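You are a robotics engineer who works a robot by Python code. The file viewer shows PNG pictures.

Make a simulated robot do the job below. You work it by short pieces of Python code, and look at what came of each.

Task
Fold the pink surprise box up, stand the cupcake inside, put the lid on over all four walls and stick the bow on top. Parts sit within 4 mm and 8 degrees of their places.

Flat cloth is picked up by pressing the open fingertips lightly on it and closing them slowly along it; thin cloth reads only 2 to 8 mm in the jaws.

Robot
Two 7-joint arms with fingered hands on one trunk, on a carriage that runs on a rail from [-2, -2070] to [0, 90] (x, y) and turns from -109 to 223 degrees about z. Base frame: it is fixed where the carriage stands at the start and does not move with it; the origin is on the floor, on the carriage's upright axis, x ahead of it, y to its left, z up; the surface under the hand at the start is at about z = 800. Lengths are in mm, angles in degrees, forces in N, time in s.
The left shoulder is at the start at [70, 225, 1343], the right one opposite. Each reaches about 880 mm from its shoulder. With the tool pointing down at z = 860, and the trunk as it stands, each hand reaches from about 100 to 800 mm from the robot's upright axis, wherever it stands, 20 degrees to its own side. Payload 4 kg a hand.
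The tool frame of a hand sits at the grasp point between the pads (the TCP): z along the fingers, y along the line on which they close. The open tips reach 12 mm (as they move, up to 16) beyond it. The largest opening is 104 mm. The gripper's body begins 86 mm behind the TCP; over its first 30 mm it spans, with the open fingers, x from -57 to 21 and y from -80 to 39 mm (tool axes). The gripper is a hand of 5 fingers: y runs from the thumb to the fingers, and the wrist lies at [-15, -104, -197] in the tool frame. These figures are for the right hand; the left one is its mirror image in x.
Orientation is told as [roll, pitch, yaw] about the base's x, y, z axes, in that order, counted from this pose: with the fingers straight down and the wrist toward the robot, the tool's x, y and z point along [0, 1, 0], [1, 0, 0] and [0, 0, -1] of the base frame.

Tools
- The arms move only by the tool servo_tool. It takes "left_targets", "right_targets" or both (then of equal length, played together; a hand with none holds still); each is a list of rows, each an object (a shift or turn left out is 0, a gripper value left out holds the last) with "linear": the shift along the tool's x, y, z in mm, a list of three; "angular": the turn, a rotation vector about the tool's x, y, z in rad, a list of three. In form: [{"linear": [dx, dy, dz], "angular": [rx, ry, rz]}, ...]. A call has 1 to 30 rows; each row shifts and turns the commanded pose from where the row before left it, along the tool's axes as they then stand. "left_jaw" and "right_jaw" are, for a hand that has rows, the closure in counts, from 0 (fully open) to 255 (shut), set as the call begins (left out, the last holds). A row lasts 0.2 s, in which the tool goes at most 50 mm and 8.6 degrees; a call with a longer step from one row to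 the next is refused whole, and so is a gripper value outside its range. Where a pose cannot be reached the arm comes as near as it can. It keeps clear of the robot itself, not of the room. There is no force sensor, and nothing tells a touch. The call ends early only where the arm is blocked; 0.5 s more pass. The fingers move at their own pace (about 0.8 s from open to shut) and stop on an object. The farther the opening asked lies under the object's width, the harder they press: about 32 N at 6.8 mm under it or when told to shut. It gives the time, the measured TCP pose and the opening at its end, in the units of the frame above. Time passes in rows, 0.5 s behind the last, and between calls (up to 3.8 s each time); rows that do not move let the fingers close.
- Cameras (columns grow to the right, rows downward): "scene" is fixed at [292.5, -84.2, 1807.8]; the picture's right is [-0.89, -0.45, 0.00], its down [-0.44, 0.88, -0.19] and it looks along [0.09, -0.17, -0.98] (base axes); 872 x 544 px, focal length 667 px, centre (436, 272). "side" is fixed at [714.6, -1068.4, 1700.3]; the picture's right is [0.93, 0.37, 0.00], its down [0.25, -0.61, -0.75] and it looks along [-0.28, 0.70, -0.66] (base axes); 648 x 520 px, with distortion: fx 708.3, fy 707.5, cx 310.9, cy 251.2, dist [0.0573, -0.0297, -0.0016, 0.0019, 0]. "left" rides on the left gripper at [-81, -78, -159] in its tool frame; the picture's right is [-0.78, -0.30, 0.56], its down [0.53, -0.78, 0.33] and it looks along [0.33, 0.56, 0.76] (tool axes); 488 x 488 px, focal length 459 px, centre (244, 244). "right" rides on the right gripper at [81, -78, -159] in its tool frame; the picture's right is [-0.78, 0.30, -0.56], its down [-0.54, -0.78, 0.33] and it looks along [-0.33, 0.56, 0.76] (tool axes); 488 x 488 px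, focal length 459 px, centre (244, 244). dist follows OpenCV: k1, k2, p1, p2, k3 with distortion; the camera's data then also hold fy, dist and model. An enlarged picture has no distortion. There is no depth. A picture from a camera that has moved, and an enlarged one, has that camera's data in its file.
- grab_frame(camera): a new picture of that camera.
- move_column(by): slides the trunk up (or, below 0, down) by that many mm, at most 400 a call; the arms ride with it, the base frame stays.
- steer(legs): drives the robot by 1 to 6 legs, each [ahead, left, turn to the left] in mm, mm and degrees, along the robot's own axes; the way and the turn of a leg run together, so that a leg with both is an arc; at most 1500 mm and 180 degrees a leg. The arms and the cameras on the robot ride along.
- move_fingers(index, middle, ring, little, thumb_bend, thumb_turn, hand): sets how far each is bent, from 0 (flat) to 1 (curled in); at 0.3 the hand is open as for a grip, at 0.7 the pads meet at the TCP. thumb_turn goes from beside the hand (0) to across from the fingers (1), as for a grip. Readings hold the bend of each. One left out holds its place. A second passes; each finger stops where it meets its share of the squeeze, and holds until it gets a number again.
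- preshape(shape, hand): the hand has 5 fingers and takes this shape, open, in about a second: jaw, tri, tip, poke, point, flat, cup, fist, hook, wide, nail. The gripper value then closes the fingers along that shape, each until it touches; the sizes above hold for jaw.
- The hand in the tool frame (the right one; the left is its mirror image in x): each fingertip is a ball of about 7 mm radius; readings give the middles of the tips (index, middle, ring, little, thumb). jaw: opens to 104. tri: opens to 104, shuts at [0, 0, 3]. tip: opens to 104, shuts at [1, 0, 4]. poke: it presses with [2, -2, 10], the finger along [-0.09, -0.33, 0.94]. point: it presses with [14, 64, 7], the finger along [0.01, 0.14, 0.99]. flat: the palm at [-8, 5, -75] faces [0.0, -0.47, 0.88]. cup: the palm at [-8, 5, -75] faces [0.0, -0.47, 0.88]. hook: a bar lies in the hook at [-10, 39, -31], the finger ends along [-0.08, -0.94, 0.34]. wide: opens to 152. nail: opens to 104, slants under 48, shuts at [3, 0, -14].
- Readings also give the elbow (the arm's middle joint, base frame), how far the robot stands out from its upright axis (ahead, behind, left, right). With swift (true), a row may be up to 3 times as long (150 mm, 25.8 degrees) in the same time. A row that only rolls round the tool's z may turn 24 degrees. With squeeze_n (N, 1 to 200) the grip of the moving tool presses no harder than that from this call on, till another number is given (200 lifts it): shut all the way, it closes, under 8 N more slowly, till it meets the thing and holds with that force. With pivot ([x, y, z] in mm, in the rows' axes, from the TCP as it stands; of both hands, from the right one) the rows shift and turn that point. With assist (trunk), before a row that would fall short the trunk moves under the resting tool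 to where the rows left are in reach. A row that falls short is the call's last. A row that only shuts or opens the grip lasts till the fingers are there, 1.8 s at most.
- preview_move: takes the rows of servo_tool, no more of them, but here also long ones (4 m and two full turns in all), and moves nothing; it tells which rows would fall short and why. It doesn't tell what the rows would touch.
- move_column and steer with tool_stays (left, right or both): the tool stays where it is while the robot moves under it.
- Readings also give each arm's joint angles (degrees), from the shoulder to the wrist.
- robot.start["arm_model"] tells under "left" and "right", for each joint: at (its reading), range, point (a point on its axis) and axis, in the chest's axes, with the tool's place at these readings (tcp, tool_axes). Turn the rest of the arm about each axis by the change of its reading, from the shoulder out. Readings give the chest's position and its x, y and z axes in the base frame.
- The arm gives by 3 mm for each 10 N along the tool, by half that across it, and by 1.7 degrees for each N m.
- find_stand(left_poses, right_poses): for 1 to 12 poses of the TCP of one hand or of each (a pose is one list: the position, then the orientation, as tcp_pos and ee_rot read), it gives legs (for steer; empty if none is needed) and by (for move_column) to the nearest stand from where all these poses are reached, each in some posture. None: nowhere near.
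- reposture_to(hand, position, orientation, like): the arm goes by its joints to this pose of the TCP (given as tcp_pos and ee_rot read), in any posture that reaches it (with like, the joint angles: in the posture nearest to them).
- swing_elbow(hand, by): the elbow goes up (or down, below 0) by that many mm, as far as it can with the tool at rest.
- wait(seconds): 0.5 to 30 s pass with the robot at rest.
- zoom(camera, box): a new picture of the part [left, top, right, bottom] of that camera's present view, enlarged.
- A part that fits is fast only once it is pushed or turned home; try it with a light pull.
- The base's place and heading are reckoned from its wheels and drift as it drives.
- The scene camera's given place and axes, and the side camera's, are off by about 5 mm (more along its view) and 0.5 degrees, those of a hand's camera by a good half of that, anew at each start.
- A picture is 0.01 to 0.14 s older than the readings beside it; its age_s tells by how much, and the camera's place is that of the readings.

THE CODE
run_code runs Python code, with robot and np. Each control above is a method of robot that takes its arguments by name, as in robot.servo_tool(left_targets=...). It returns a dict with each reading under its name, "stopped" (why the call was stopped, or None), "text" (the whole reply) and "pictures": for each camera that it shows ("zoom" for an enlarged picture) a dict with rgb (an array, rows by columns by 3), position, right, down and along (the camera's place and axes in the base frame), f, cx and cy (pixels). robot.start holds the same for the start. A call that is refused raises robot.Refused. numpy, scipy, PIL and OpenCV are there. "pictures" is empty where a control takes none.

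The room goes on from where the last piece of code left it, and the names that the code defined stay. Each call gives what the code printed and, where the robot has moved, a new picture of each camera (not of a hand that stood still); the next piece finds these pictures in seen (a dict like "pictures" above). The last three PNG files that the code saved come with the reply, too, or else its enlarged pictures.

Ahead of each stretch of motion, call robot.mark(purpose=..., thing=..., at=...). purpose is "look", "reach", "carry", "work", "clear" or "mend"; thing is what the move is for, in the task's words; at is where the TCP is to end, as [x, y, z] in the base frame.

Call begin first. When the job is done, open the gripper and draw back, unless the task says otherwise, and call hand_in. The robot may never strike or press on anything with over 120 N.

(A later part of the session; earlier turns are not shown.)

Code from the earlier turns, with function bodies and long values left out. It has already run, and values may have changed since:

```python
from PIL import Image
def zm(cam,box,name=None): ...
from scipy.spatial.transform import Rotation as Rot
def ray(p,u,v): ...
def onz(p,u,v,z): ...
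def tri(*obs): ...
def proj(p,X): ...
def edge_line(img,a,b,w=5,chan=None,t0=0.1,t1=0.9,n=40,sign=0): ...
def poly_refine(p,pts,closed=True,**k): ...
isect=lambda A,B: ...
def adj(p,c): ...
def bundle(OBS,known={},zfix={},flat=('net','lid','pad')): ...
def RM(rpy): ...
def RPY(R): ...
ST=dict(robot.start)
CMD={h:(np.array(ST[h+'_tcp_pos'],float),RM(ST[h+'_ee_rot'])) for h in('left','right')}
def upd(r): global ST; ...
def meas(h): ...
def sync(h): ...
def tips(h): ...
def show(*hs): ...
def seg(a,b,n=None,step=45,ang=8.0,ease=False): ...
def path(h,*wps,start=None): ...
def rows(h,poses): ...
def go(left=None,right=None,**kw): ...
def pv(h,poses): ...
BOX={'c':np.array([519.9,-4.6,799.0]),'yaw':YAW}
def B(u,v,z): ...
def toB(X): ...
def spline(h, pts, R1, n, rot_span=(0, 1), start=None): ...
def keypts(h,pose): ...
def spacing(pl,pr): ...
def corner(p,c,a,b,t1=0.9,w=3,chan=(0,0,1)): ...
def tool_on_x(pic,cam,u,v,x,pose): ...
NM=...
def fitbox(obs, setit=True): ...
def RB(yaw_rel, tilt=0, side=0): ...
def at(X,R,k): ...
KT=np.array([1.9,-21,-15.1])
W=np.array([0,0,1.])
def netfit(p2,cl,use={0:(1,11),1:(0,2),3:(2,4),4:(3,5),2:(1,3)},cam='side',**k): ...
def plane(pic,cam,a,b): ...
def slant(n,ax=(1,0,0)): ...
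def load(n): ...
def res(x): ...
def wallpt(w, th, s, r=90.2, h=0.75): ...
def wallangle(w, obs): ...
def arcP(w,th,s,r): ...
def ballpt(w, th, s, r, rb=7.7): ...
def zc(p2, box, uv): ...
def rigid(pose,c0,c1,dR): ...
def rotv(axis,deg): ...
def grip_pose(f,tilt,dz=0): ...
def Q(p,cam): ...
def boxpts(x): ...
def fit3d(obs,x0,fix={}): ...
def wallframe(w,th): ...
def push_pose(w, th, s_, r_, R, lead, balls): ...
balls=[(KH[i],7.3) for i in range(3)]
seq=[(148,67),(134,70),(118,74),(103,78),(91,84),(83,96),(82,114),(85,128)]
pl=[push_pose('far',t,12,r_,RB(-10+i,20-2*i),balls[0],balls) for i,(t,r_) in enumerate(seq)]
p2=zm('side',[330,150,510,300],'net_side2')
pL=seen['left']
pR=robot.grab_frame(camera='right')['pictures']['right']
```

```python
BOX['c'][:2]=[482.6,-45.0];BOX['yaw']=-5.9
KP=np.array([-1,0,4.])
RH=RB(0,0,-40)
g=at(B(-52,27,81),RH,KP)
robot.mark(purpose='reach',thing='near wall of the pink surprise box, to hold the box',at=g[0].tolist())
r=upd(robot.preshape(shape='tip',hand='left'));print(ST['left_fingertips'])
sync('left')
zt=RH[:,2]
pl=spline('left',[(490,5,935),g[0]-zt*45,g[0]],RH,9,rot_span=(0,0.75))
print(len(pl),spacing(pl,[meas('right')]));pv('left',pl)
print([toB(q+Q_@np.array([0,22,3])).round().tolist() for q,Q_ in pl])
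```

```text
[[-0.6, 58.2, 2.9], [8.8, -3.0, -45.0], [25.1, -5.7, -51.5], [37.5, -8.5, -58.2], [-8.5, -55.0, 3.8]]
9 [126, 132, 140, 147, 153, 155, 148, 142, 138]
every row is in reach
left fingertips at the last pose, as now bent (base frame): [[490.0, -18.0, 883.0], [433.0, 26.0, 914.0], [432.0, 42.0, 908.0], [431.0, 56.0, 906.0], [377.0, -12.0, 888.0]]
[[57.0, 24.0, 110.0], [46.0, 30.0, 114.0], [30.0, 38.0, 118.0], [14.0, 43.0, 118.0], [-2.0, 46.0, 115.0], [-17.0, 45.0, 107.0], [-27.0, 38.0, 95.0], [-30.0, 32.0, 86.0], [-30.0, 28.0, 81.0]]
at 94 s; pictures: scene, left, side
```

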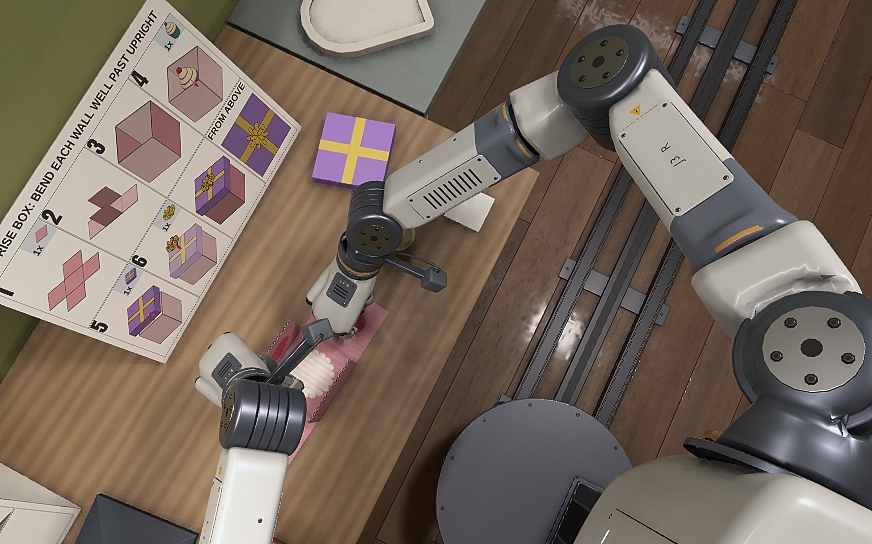

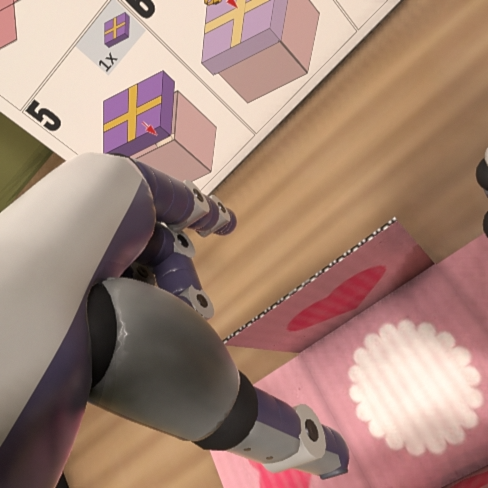

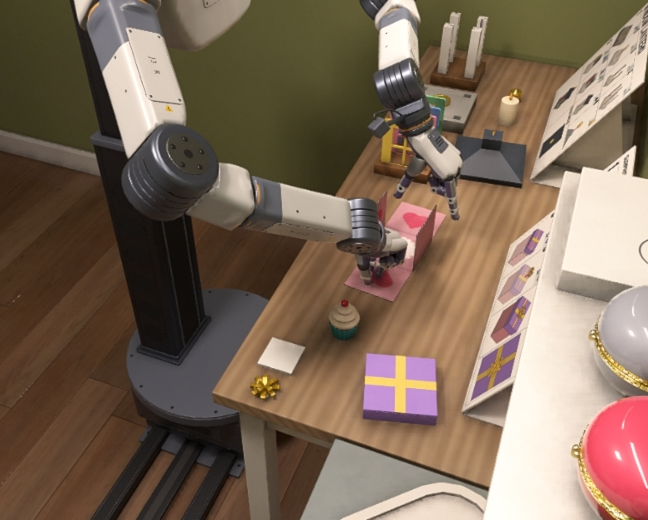

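```python
r=go(left=pl,left_jaw=200)
print(ST['left_fingertips'],toB(tips('left')))
p2=zm('side',[330,150,510,300],'net_side2')
```

```text
left t 96.5 pos [432.8 -10.6 885.3] rot [-39.5, 0.2, -6.0] err [-1.2 -1.1  1.5] gap 21.7 stop None
[[-0.5, 17.8, 3.9], [7.2, -3.2, -46.8], [24.7, -6.8, -56.1], [36.5, -8.2, -61.3], [0.1, -19.2, 3.0]] [[-35.3  26.2  82.1]
 [-56.1  64.4 116.4]
 [-59.7  83.9 112.5]
 [-61.1  96.3 109. ]
 [-72.3  27.3  82.6]]
at 97 s; pictures: scene, left, side, 192_zoom.png
```

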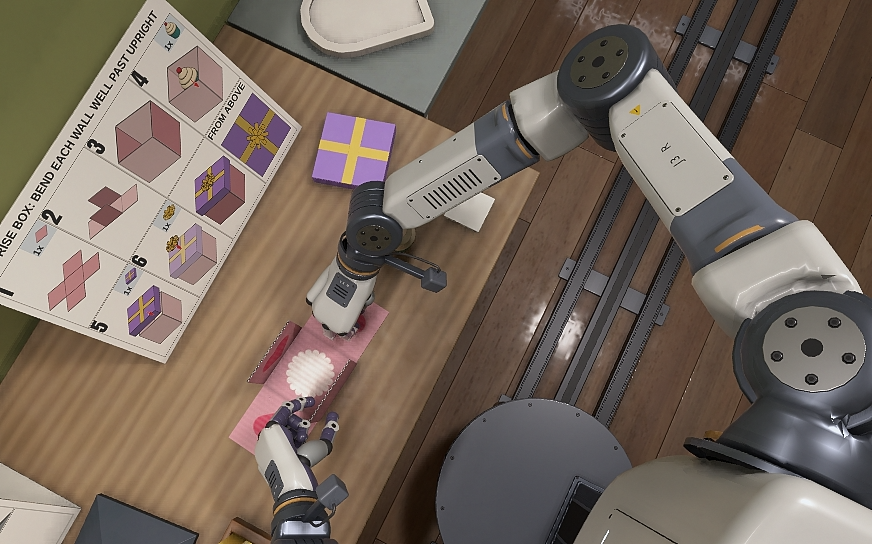

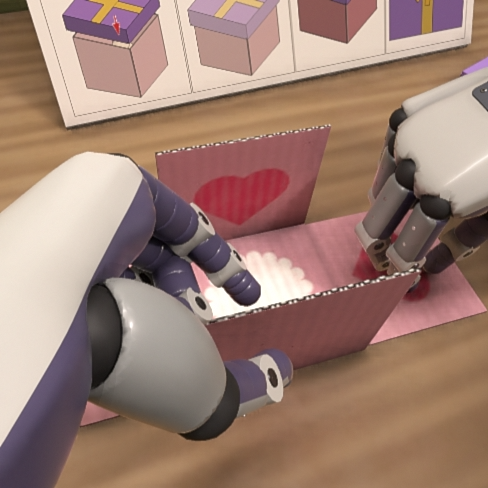

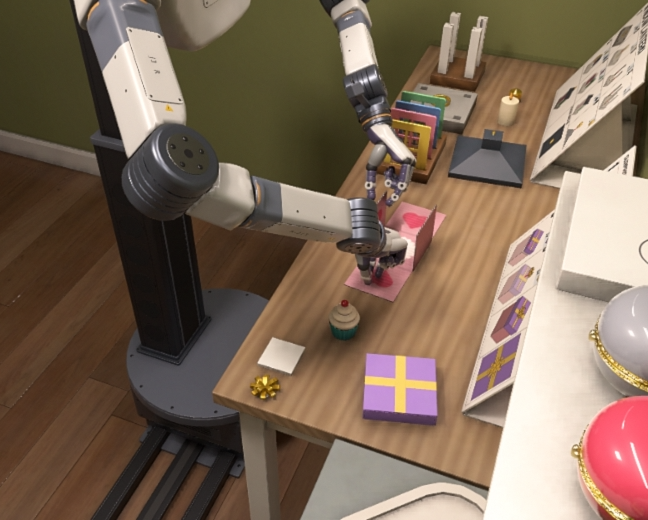

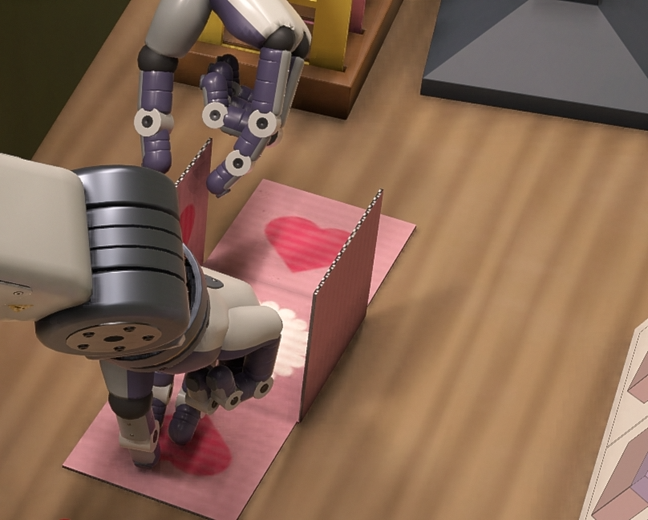

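```python
sync('left');p,R=CMD['left']
r=go(left=[(p-2*W,R),(p-3.5*W,R),(p-3.5*W,R)],left_jaw=255,squeeze_n=10)
print(ST['left_fingertips'],toB(tips('left'))[[0,4]])
robot.mark(purpose='reach',thing='right wall of the pink surprise box',at=B(-12,-135,75).tolist())
pr=path('right',(B(-9,-112,30),RB(90,-2),dict(n=2)),(B(-12,-135,75),RB(90,-14),dict(n=3)))
r=go(right=pr)
r=upd(robot.preshape(shape='nail',hand='right'))
show('left','right')
p2=zm('side',[330,150,510,300],'net_side2')
```

```text
left t 97.6 pos [432.8 -10.  881.3] rot [-39.5, 0.2, -6.0] err [ 0.   0.6 -0.5] gap 0.0 stop None
[[-2.2, 6.3, 5.1], [7.2, -3.2, -46.8], [24.7, -6.8, -56.1], [36.5, -8.2, -61.3], [0.1, -6.7, 3.6]] [[-46.9  24.7  78.3]
 [-59.8  27.5  78.1]]
right t 99.3 pos [ 455.5 -178.2  876. ] rot [-0.4, -14.5, 84.1] err [-1.3 -0.1  0.6] gap 10.7 stop None
left t 100.3 pos [434.1 -10.6 881.6] rot [-39.5, 0.3, -6.0] err [ 1.3  0.  -0.2] gap 0.0 stop None
right t 100.3 pos [ 455.7 -176.4  876.1] rot [-0.2, -14.4, 84.0] err [-1.1  1.7  0.7] gap 102.6 stop None
at 100 s; pictures: scene, right, left, side, 197_zoom.png
```

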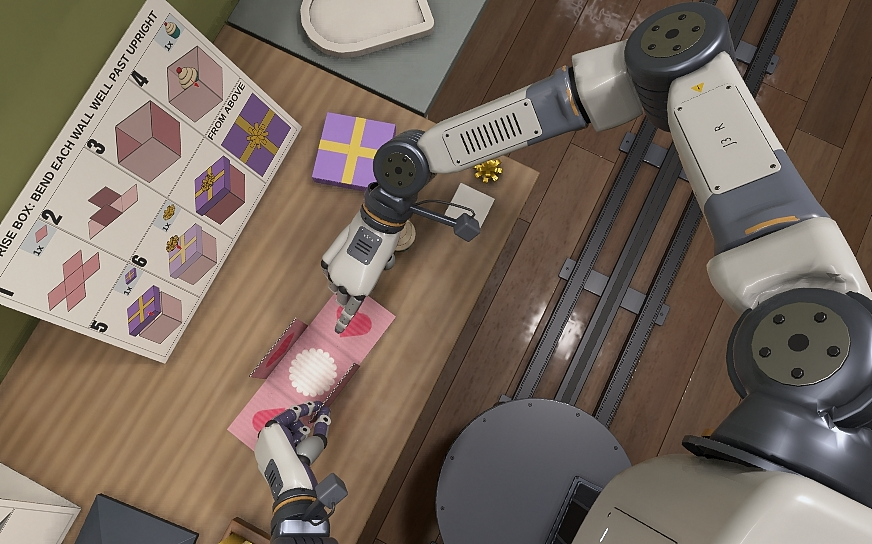

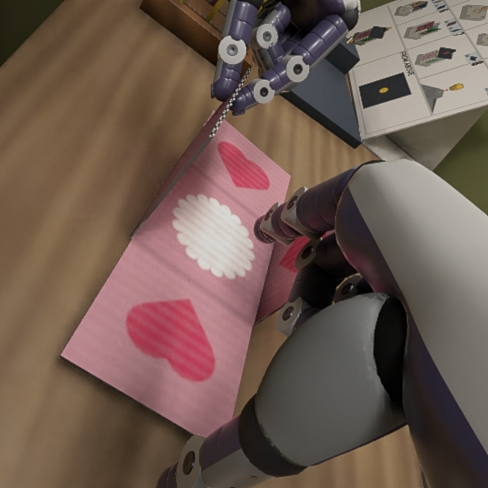

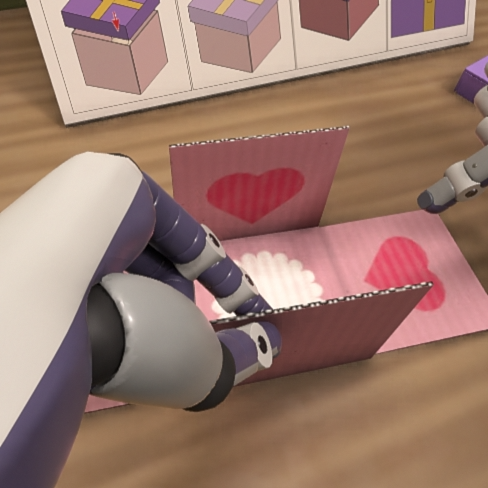

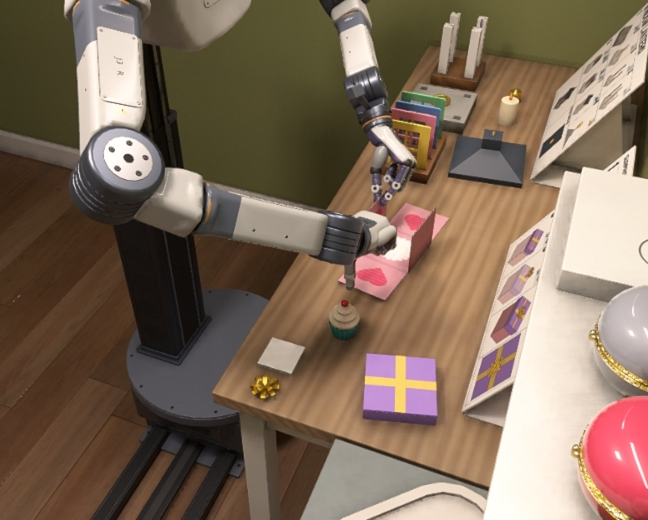

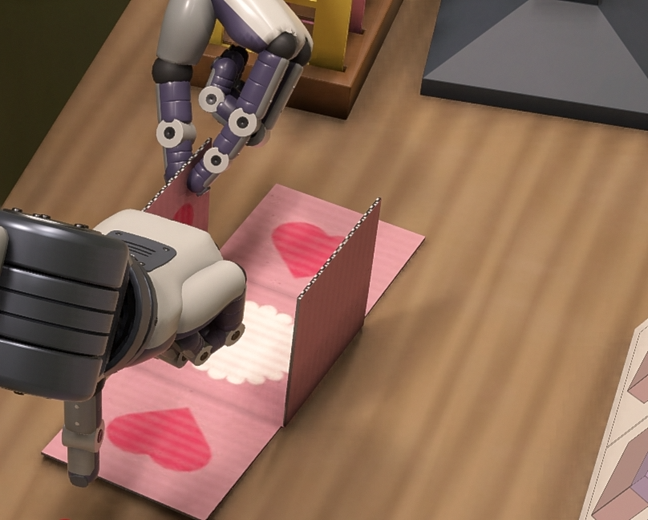

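```python
qs=Q(p2,'side');qc=Q(seen['scene'],'scene');qr=Q(seen['right'],'right');ql=Q(seen['left'],'left')
obs=[(qs,('right',-48.6),(42,453)),(qs,('left',-48.6),(275,184)),(qs,('left',48.6),(425,237)),(qs,('right',48.6,0),(283,426)),(qs,('far',-50.1),(299,298)),(qs,('far',50.1),(379,199)),(qs,('near',50.1),(209,139)),
(qc,('right',-48.6),(396,317)),(qc,('left',48.6),(227,430)),(qr,('right',-48.6),(61,355)),(qr,('near',-50.1),(212,136)),(qr,('left',48.6),(290,177)),(ql,('far',50.1),(171,147)),(ql,('far',-50.1),(349,128)),(ql,('near',-50.1),(431,285)),(ql,('right',48.6),(438,210))]
x=fit3d(obs,np.array([480,-45,801,0,0,-11,90,90,0,0.]))
```

```text
fit [479.9, -48.5, 798.9, -0.3, 0.1, -10.4, 87.8, 91.1, 2.0, 2.3] max res 3.1
at 100 s; pictures: none, as the robot has not moved
```

```python
BOX['c'][:2]=[480.0,-47.0];BOX['yaw']=-10.4
U=B(1,0,0)-B(0,0,0);V=B(0,1,0)-B(0,0,0)
GL=CMD['left'];cL=B(0,50,0)
def tipL(a,dz=0): return rigid(GL,cL,cL+dz*W,rotv(U,-a))
pl=[tipL(a,dz) for a,dz in((1.5,-.5),(5,-1),(9.5,-1),(13.5,-1),(15,-1))]
sync('right')
a=at(B(-12,-154,46),RB(90,-25),KT)
pr=path('right',(*a,dict(n=5,ease=True)))
robot.mark(purpose='work',thing='tip the pink surprise box to free its right wall',at=pl[-1][0].tolist())
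r=go(left=pl,right=pr,right_jaw=190)
print(toB(tips('right'))[[0,4]],ST['right_fingertips'],ST['left_fingertips'])
p2=zm('side',[325,160,505,310],'net_side2')
```

```text
left t 102.5 pos [436.1  10.  882.3] rot [-54.8, 1.3, -6.3] err [-0.6 -0.9 -1.6] gap 0.0 stop None
right t 102.5 pos [ 445.  -173.1  841.5] rot [0.3, -24.9, 79.6] err [-1.9 -1.4 -0.1] gap 27.3 stop None
[[ -13.8 -117.1   62. ]
 [ -13.1 -156.1   45.3]] [[2.2, 20.8, -13.4], [-9.2, -3.9, -47.5], [-25.2, -6.6, -55.0], [-35.5, -7.8, -62.1], [1.5, -21.6, -14.6]] [[-0.4, 4.8, 4.4], [7.7, -2.2, -58.9], [25.7, -4.8, -65.3], [37.3, -6.0, -69.8], [0.5, -6.1, 3.0]]
at 102 s; pictures: scene, right, left, side, 200_zoom.png
```

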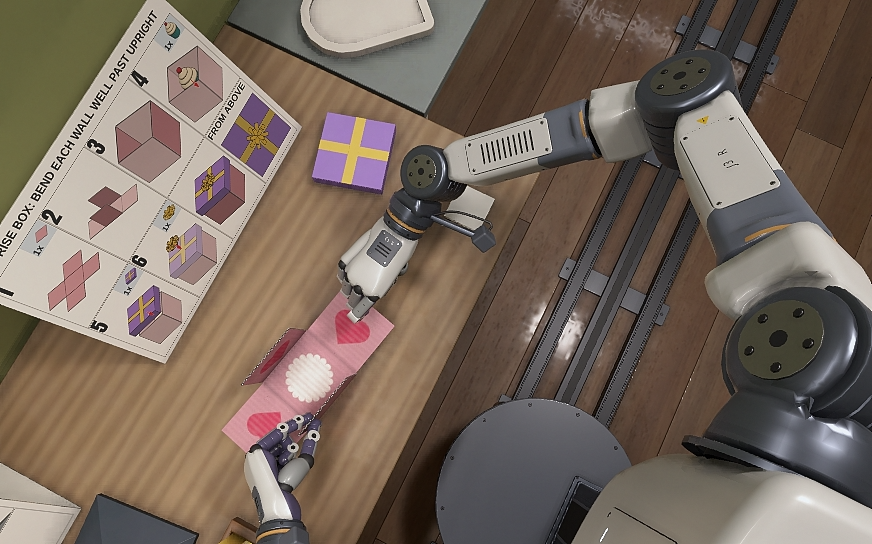

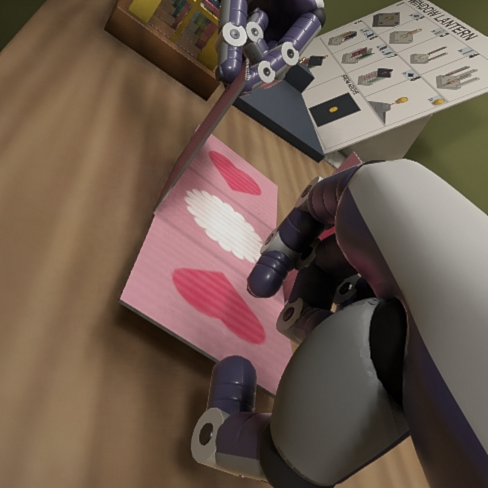

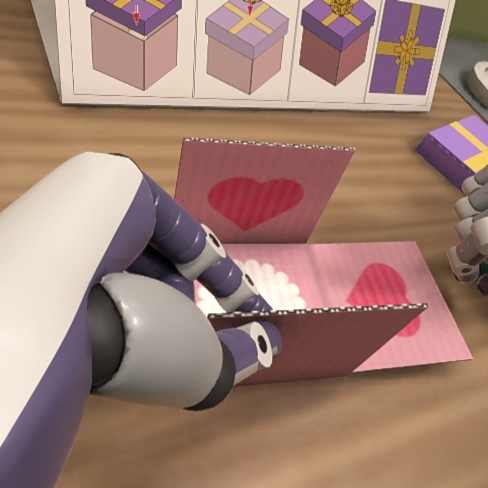

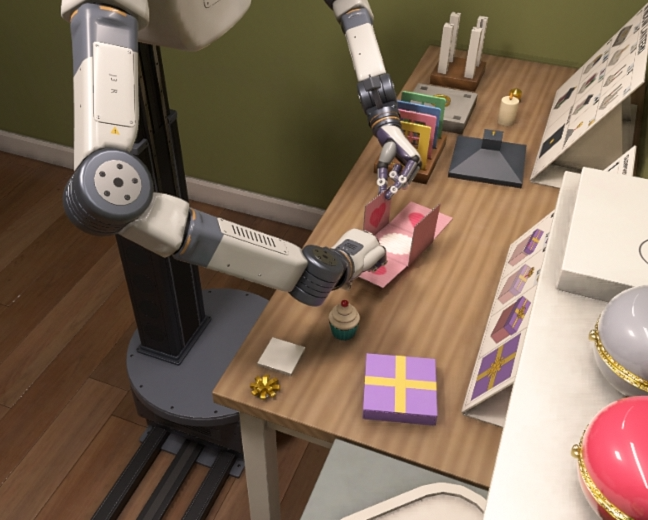

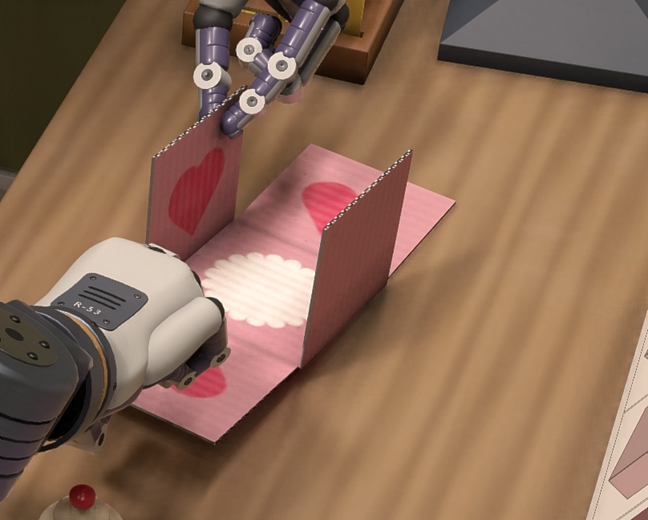

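```python
qs=Q(p2,'side');qc=Q(seen['scene'],'scene');qr=Q(seen['right'],'right');ql=Q(seen['left'],'left')
obs=[(qs,('right',48.6),(215,442)),(qs,('left',-48.6),(311,144)),(qs,('left',48.6),(456,202)),(qs,('right',48.6,0),(300,367)),(qs,('far',-50.1),(325,231)),(qs,('far',50.1),(411,151)),(qs,('near',-50.1),(154,158)),
(qc,('right',-48.6),(395,326)),(qc,('left',48.6),(222,429)),(qr,('right',-48.6),(120,299)),(qr,('right',-48.6,0),(154,215)),(qr,('left',48.6),(277,170)),(ql,('far',50.1),(184,139)),(ql,('far',-50.1),(354,150)),(ql,('near',-50.1),(427,306)),(ql,('right',48.6),(415,241)),(ql,('right',-48.6),(471,358))]
x=fit3d(obs,np.array([480,-45,808,-12,0,-11,90,90,10,0.]))
f=boxpts(x)
for s_ in(-48.6,-12,48.6):print(s_,toB(f('right',s_)),toB(f('right',s_,77)))
print(toB(tri((qc,395,326),(qr,120,299),(ql,471,358))[0]),toB(tri((qs,215,442),(ql,415,241))[0]))
```

```text
fit [479.8, -40.0, 804.2, -6.4, -1.2, -13.0, 88.3, 89.3, 10.2, 2.6] max res 9.1
-48.6 [ -56.8 -129.5   23.6] [ -56.2 -116.5   21.5]
-12 [ -20.2 -131.2   24.4] [ -19.6 -118.2   22.3]
48.6 [  40.3 -134.    25.6] [  40.9 -121.    23.5]
[ -56.5 -128.8   23.3] [  39.2 -133.5   25.7]
at 102 s; pictures: none, as the robot has not moved
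```

```python
p,R=CMD['left']
r=go(left=[(p,R),(p+5*W,R),(p+13*W,R),(p+18*W,R)],left_jaw=255,squeeze_n=25)
print(ST['left_fingertips'])
p2=zm('side',[325,160,505,310],'net_side2')
```

```text
left t 103.7 pos [437.3  12.  899.6] rot [-54.8, 1.3, -6.3] err [ 0.6  1.1 -2.3] gap 0.0 stop None
[[-1.8, 5.5, 3.8], [7.7, -2.2, -58.9], [25.7, -4.8, -65.3], [37.3, -6.0, -69.8], [-0.1, -4.5, 2.1]]
at 104 s; pictures: scene, left, side, 203_zoom.png
```

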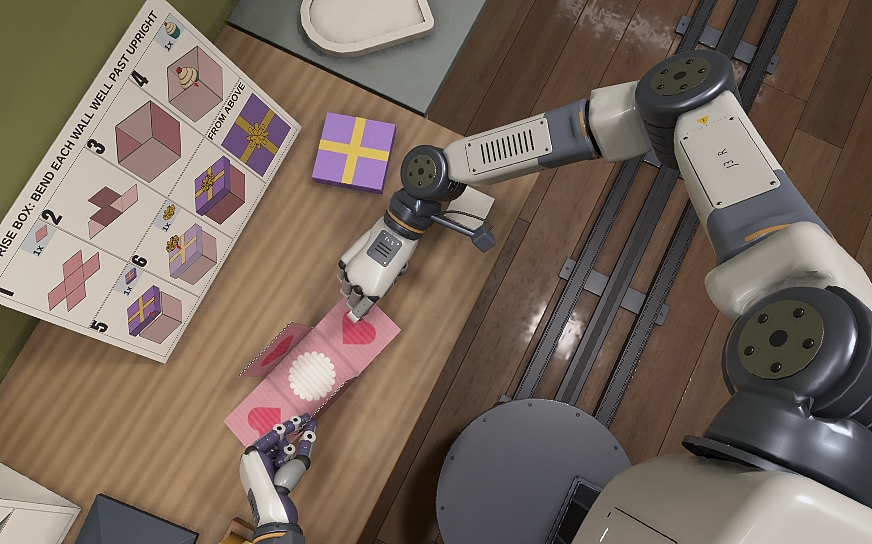

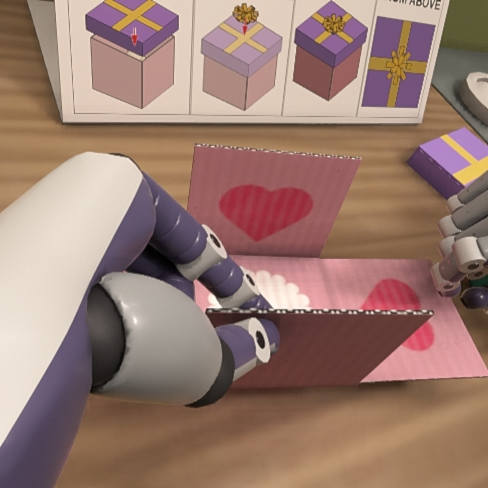

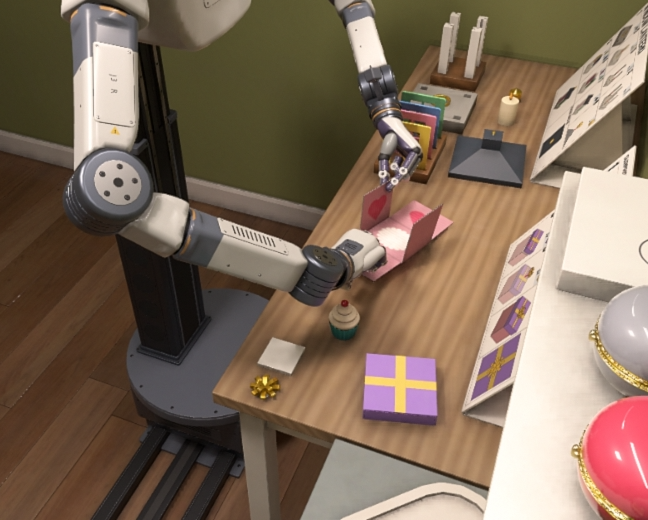

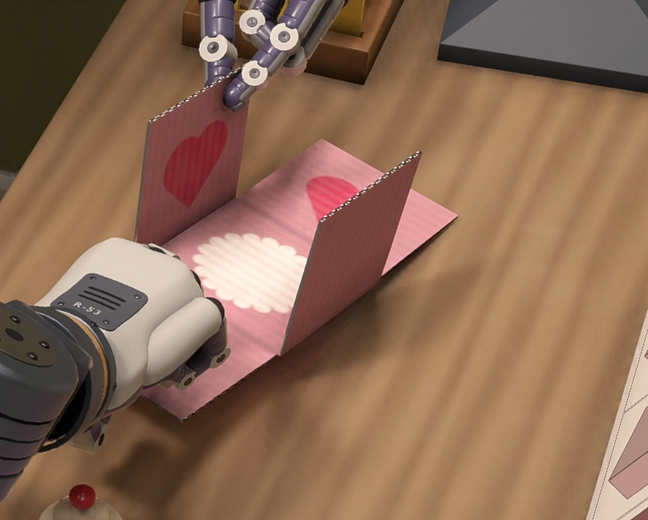

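```python
pR=robot.grab_frame(camera='right')['pictures']['right'];Image.fromarray(pR['rgb']).save('r.png')
qs=Q(p2,'side');qc=Q(seen['scene'],'scene');ql=Q(seen['left'],'left')
obs=[(qs,('right',48.6),(182,419)),(qs,('left',-48.6),(322,140)),(qs,('left',48.6),(458,217)),(qs,('right',48.6,0),(279,354)),(qs,('far',-50.1),(320,223)),(qs,('far',50.1),(420,152)),(qs,('near',-50.1),(149,123)),
(qc,('right',-48.6),(401,330)),(qc,('left',48.6),(224,421)),(ql,('far',50.1),(195,145)),(ql,('far',-50.1),(361,158)),(ql,('near',-50.1),(432,311)),(ql,('right',48.6),(434,261))]
x=fit3d(obs,np.array([480,-45,815,-8,8,-15,85,90,10,0.]))
f=boxpts(x)
for s_ in(-48.6,-12,48.6):print(s_,toB(f('right',s_)),toB(f('right',s_,77)))
```

```text
fit [474.1, -43.6, 819.2, -8.2, 5.1, -19.0, 83.3, 90.1, 2.9, 3.3] max res 1.6
-48.6 [ -72.5 -127.2   49.2] [ -70.8 -114.3   46.6]
-12 [ -36.5 -132.6   46. ] [ -34.8 -119.8   43.4]
48.6 [  23.2 -141.6   40.6] [  24.9 -128.8   38. ]
at 104 s; pictures: r.png
```

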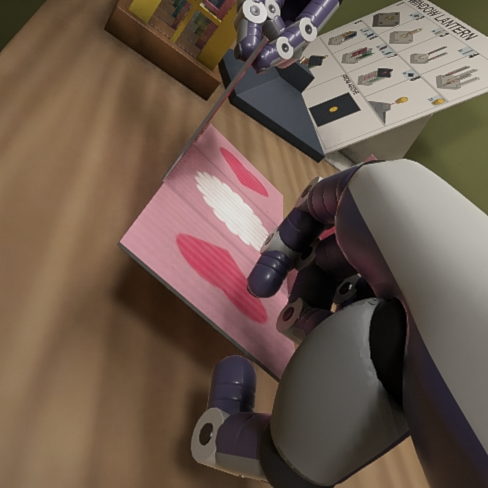

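```python
GL2=CMD['left'];cp=tips('left')[[0,4]].mean(0)
pl=[rigid(GL2,cp,cp,rotv(W,a)) for a in(2,6.5,10,11)]
sync('right')
pr=path('right',(*at(B(-16,-153,33),RB(92,-26),KT),dict(n=4,ease=True)))
r=go(left=pl,right=pr)
p2=zm('side',[325,160,505,310],'net_side2')
```

```text
left t 104.8 pos [437.1   9.9 901.7] rot [-54.6, 1.5, 4.9] err [ 0.7 -0.8 -0.2] gap 0.0 stop None
right t 104.8 pos [ 445.1 -169.6  826.7] rot [0.0, -25.8, 81.7] err [ 2.9  0.1 -2.3] gap 27.6 stop None
at 105 s; pictures: scene, right, left, side, 207_zoom.png
```

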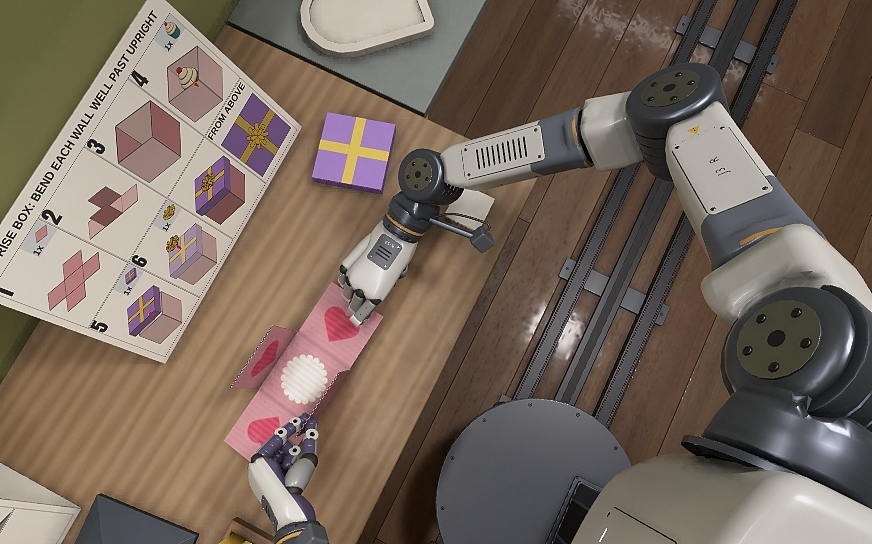

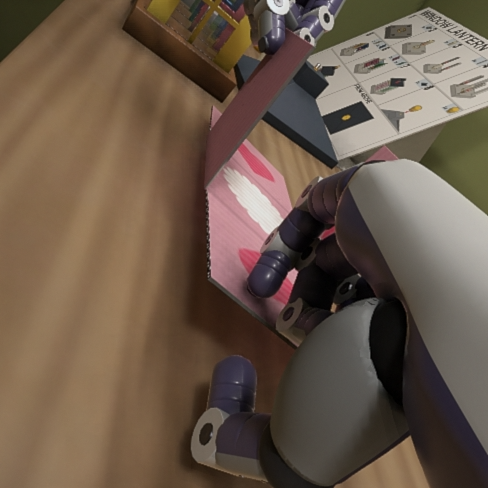

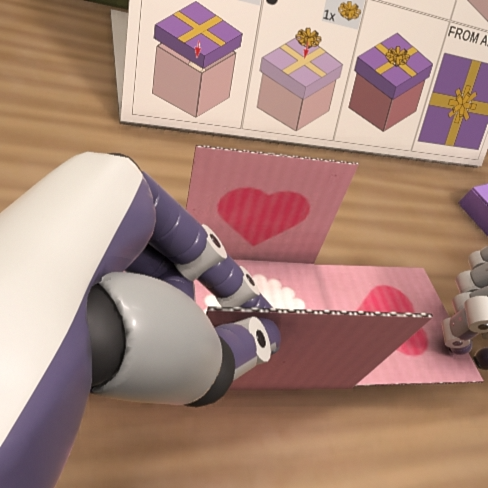

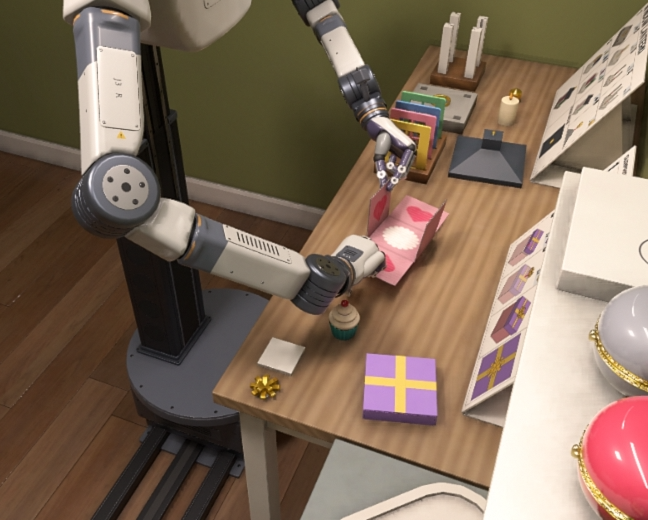

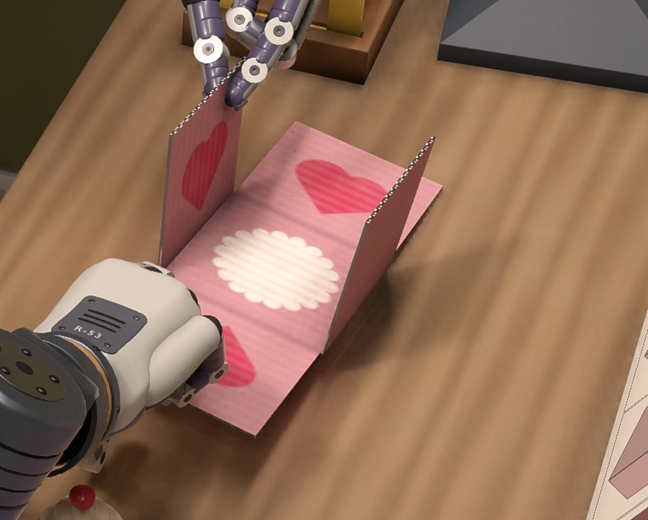

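```python
qs=Q(p2,'side');qc=Q(seen['scene'],'scene');ql=Q(seen['left'],'left');qr=Q(seen['right'],'right')
obs=[(qs,('right',48.6),(256,435)),(qs,('left',-48.6),(296,122)),(qs,('left',48.6),(443,186)),(qs,('right',48.6,0),(321,352)),(qs,('far',-50.1),(368,223)),(qs,('far',50.1),(433,137)),(qs,('near',-50.1),(171,134)),
(qc,('right',-48.6),(383,315)),(qc,('right',48.6),(333,281)),(qc,('left',48.6),(224,440)),(ql,('far',50.1),(196,146)),(ql,('far',-50.1),(358,164)),(ql,('near',-50.1),(430,315)),(ql,('right',48.6),(423,268)),(ql,('right',-48.6),(482,381)),(qr,('right',-48.6),(210,276))]
x=fit3d(obs,np.array([485,-35,819,-8,8,-8,85,90,5,0.]))
f=boxpts(x)
for s_ in(-48.6,-30,-12,48.6):print(s_,toB(f('right',s_)),toB(f('right',s_,77)),toB(f('right',s_,0)))
print(toB(tips('right'))[[0,4]],toB(tips('left'))[[0,4]])
Rb=Rot.from_euler('xyz',x[3:6],degrees=True).as_matrix();print('pinch in box',Rb.T@(tips('left')[[0,4]].mean(0)-x[:3]))
```

```text
fit [483.8, -35.0, 817.5, -6.6, 7.2, -8.0, 81.1, 90.4, 3.3, 1.4] max res 2.6
-48.6 [ -38.2 -128.3   42.6] [ -39.  -115.2   40.7] [-43.6 -39.1  30.1]
-30 [ -19.8 -127.5   40.2] [ -20.6 -114.4   38.4] [-25.1 -38.3  27.7]
-12 [  -1.9 -126.7   37.9] [  -2.7 -113.7   36.1] [ -7.3 -37.6  25.5]
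48.6 [  58.1 -124.2   30.3] [  57.3 -111.1   28.5] [ 52.8 -35.   17.9]
[[ -14.9 -114.1   47.4]
 [ -12.7 -152.7   30. ]] [[-46.1  45.7 100.4]
 [-56.4  45.3 100.3]]
pinch in box [-61.5  26.2  79.7]
at 105 s; pictures: none, as the robot has not moved
```

```python
sync('right');sync('left')
Rr=RB(92.4,-27)
pr=[at(B(-12,-142,28.5),Rr,KT),at(B(-11.5,-128,27),Rr,KT),at(B(-11,-115,26.5),Rr,KT)]
BOX['c'][:2]=[483.5,-38.0];BOX['yaw']=-8.0
U=B(1,0,0)-B(0,0,0);V=B(0,1,0)-B(0,0,0)
cp=tips('left')[[0,4]].mean(0);cp1=B(-53,26,78.3)
endL=rigid(CMD['left'],cp,cp1,rotv(U,6.6))
pl=[CMD['left']]*3+path('left',(*endL,dict(n=5,ease=True)))
pr+=path('right',(*at(ballpt('right',25,-12,76),RB(90,-29),KT),dict(n=4)),start=pr[-1])
print(toB(pr[2][0]+pr[2][1]@KT),toB(ballpt('right',25,-12,76)),spacing(pl,pr))
robot.mark(purpose='work',thing='fold up the right wall of the pink surprise box',at=pr[-1][0].tolist())
r=go(left=pl,right=pr)
p2=zm('side',[325,160,505,310],'net_side2')
```

```text
[ -18.  -123.8   26.5] [ -12.  -122.6   25.2] [188, 175, 164, 163, 160, 156, 153, 152]
left t 106.8 pos [432.8  -1.6 880.8] rot [-48.4, -0.2, 5.0] err [-1.1  0.5  0.8] gap 0.0 stop None
right t 106.8 pos [ 458.9 -133.1  824.8] rot [-0.4, -29.1, 82.0] err [-1.1 -0.6  2.2] gap 27.6 stop None
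at 107 s; pictures: scene, right, left, side, 210_zoom.png
```

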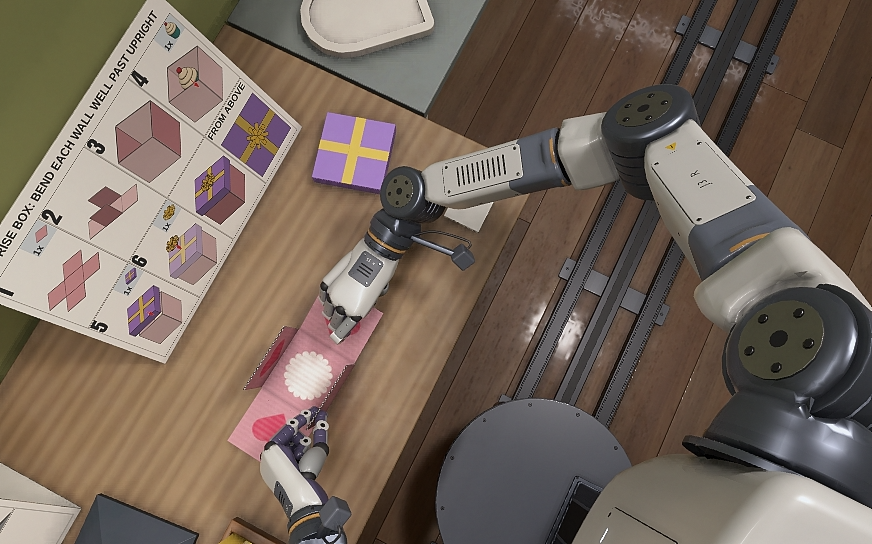

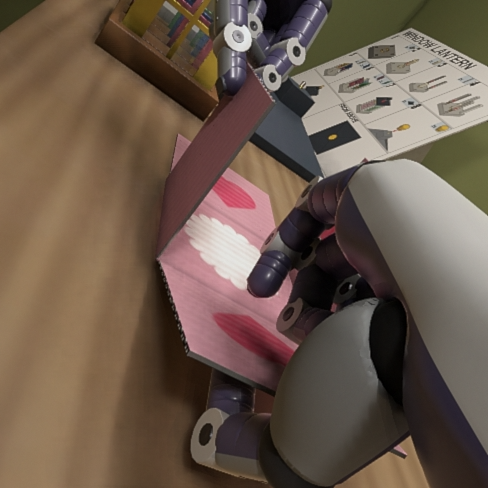

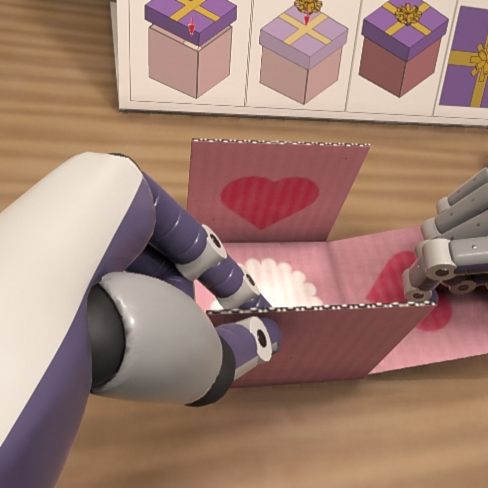

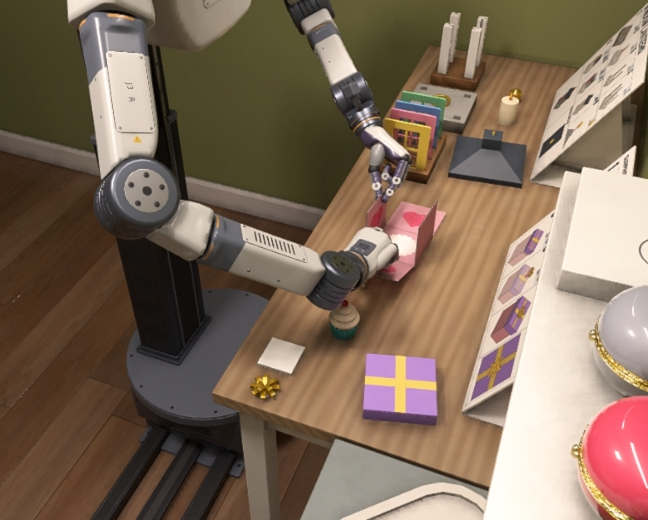

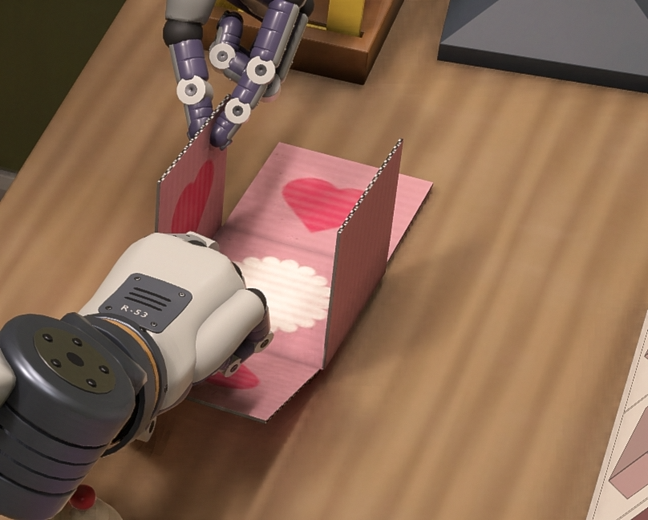

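```python
qs=Q(p2,'side');qc=Q(seen['scene'],'scene');ql=Q(seen['left'],'left');qr=Q(seen['right'],'right')
obs=[(qs,('right',48.6),(267,420)),(qs,('left',-48.6),(280,143)),(qs,('left',48.6),(433,182)),(qs,('right',48.6,0),(321,368)),(qs,('far',-50.1),(339,234)),(qs,('far',50.1),(401,139)),(qs,('near',-50.1),(159,183)),
(qc,('right',-48.6),(383,313)),(qc,('left',48.6),(228,440)),(ql,('far',50.1),(193,141)),(ql,('far',-50.1),(369,145)),(ql,('near',-50.1),(434,303)),(ql,('right',48.6,0),(329,242)),(ql,('right',-48.6,0),(370,373)),(qr,('right',-48.6),(187,349)),(qr,('right',-48.6,0),(160,260)),(qr,('near',-50.1),(273,99))]
x=fit3d(obs,np.array([485,-35,805,-2,-2,-8,88,90,0,20.]))
f=boxpts(x)
print([toB(f('right',s_,0)) for s_ in(-48.6,48.6)],[toB(f('left',s_,0)) for s_ in(-48.6,48.6)])
print(toB(tips('right'))[[0,4]],toB(tips('left'))[[0,4]])
```

```text
fit [483.7, -43.6, 804.2, -5.0, -2.4, -4.8, 90.1, 90.1, 7.5, 16.7] max res 3.4
[array([-45. , -58. ,   7.3]), array([ 52. , -52.6,  11.4])] [array([-50.2,  41.7,  -1.4]), array([46.8, 47.1,  2.8])]
[[ -13.4  -85.9   46.2]
 [ -12.7 -123.6   26.6]] [[-49.   26.3  79.2]
 [-60.1  25.5  80.2]]
at 107 s; pictures: none, as the robot has not moved
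```

```python
p,R=CMD['left']
endL=(p-5.5*V-3.5*W,rotv(U,3)@R)
pl=path('left',(*endL,dict(n=3)))
BOX['c'][:2]=[482.1,-43.5];BOX['yaw']=-4.8
U=B(1,0,0)-B(0,0,0);V=B(0,1,0)-B(0,0,0)
sync('right')
SR=-11
pr=[at(ballpt('right',t,SR,r_),RB(90,tl),KT) for t,r_,tl in[(27,74,-29.5),(34,76,-30),(45,77,-31),(58,77,-32),(71,77,-33),(80,77,-33),(83,77,-33)]]
print(spacing(pl,pr))
r=go(left=pl,right=pr)
print(toB(tips('right'))[[0,4]],toB(tips('left'))[[0,4]])
p2=zm('side',[325,160,505,310],'net_side2')
p3=zm('scene',[220,280,420,470],'net_scene2')
```

```text
[155, 150, 138, 125, 110, 100, 96]
left t 108.5 pos [432.3  -6.2 878.7] rot [-45.4, -1.0, 5.0] err [-0.8  1.3  2.2] gap 0.0 stop None
right t 108.5 pos [470.3 -83.  876. ] rot [0.4, -33.1, 85.2] err [0.8 1.6 0.7] gap 27.4 stop None
[[-10.6 -30.3  98.2]
 [ -9.9 -66.4  76. ]] [[-46.6  30.   77. ]
 [-57.8  29.8  77.9]]
at 109 s; pictures: scene, right, left, side, 213_zoom.png, 214_zoom.png
```

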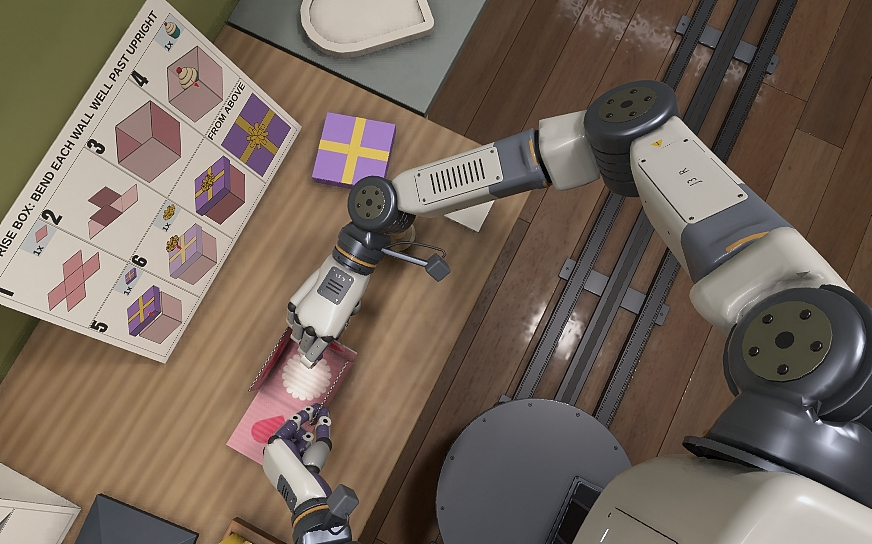

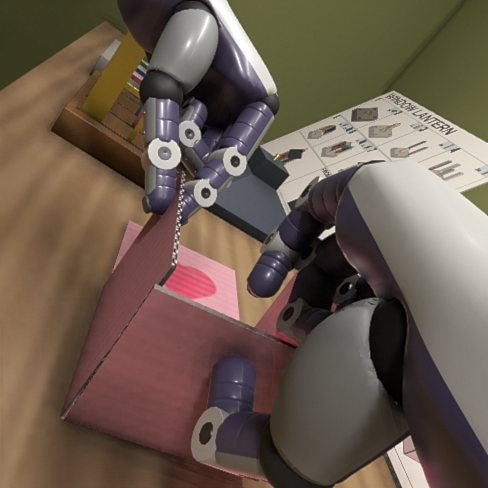

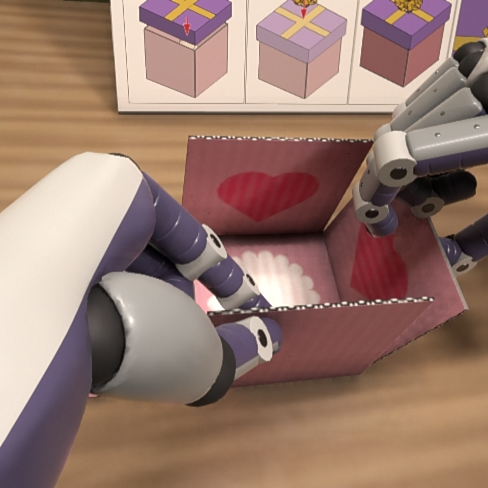

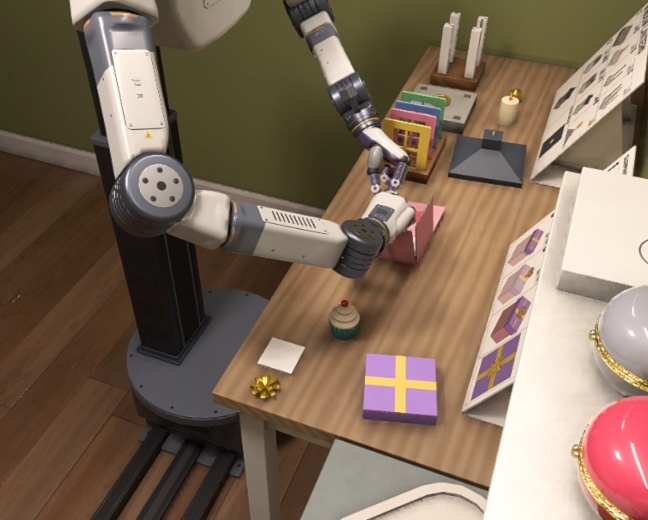

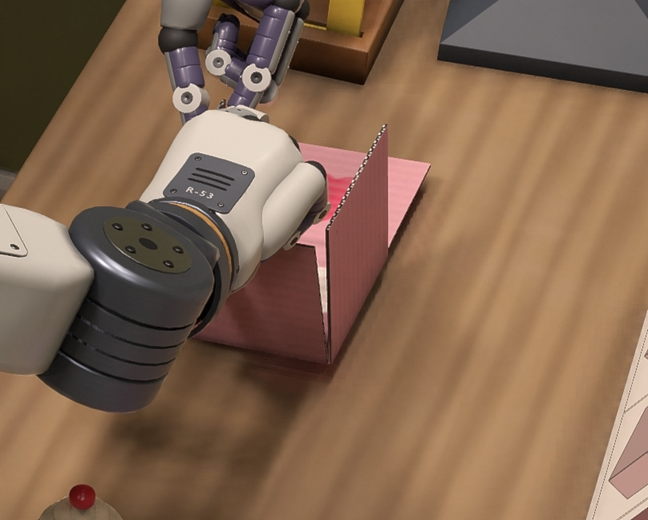

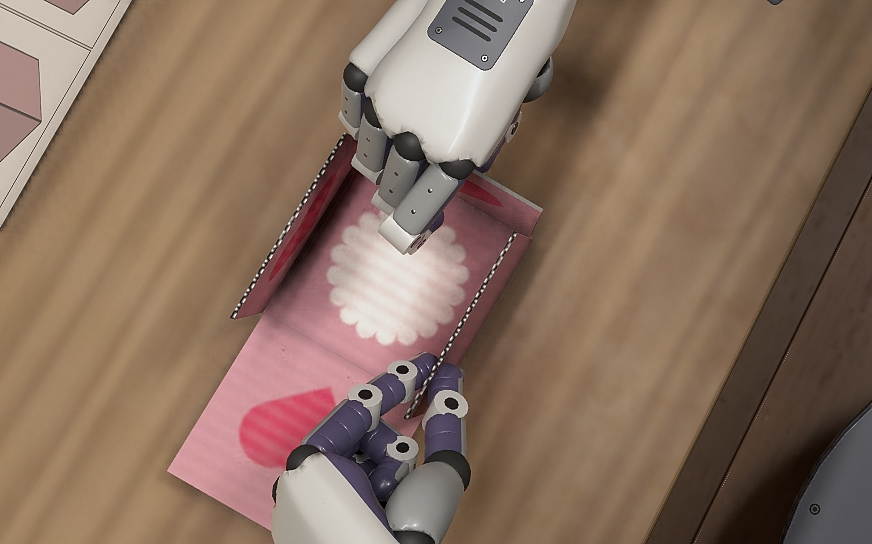

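```python
qs=Q(p2,'side');qc=Q(p3,'scene');ql=Q(seen['left'],'left');qr=Q(seen['right'],'right')
obs=[(qs,('right',48.6),(315,246)),(qs,('left',48.6),(431,164)),(qs,('far',-50.1,0),(330,362)),(qs,('far',-50.1),(329,229)),(qs,('far',50.1),(385,126)),
(qc,('right',-48.6),(543,210)),(qc,('left',48.6),(167,470)),(qc,('far',50.1),(233,317)),(qc,('far',-50.1),(346,135)),(qc,('near',-50.1),(515,234)),(qc,('near',50.1),(408,417)),
(ql,('far',50.1),(190,138)),(ql,('near',-50.1),(432,299)),(ql,('right',-48.6),(465,309)),(qr,('right',-48.6),(156,288)),(qr,('near',-50.1,0),(63,417)),(qr,('near',-50.1),(174,264))]
x=fit3d(obs,np.array([482,-43,805,-2,-5,-5,94,90,0,78.]))
f=boxpts(x)
print([toB(f('right',s_,0)) for s_ in(-48.6,48.6)],[toB(f('left',s_,0)) for s_ in(-48.6,48.6)])
```

```text
fit [486.3, -40.6, 804.8, -0.8, -8.3, -2.7, 94.6, 89.9, 3.0, 80.4] max res 2.2
[array([-42.5, -48.5,  -0.7]), array([ 53.6, -45. ,  13.3])] [array([-46. ,  51.6,  -2.1]), array([50.1, 55.1, 11.9])]
at 109 s; pictures: none, as the robot has not moved
```

```python
BOX['c'][:2]=[488.0,-40.7];BOX['yaw']=-2.7
U=B(1,0,0)-B(0,0,0);V=B(0,1,0)-B(0,0,0)
sync('right');print(toB(tips('right'))[4])
pr=[at(ballpt('right',t,s_,r_),RB(90,tl),KT) for t,s_,r_,tl in[(81,-10,73.5,-34),(82,-5,71.5,-35),(84,-4,71,-36),(90,-4,71,-36),(98,-5,71,-36),(106,-6,71,-35),(112,-7,70,-35)]]
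print(spacing([meas('left')],pr))
r=go(right=pr)
print(toB(tips('right'))[[0,4]],toB(tips('left'))[[0,4]],ST['right_fingertips'])
p2=zm('side',[325,160,505,310],'net_side2')
p3=zm('scene',[220,280,420,470],'net_scene2')
```

```text
[-18.  -69.1  76. ]
[101, 103, 101, 95, 87, 79, 73]
right t 110.4 pos [479.7 -47.6 866.8] rot [-0.1, -35.0, 87.2] err [-2.9 -1.3 -2.1] gap 27.6 stop None
[[-10.2   2.1  89.3]
 [ -8.5 -32.8  67.2]] [[-51.3  28.6  77. ]
 [-62.4  28.9  77.9]] [[2.2, 20.8, -13.4], [-9.2, -3.9, -47.5], [-25.2, -6.6, -55.0], [-35.5, -7.8, -62.1], [0.5, -20.4, -15.3]]
at 110 s; pictures: scene, right, side, 217_zoom.png, 218_zoom.png
```

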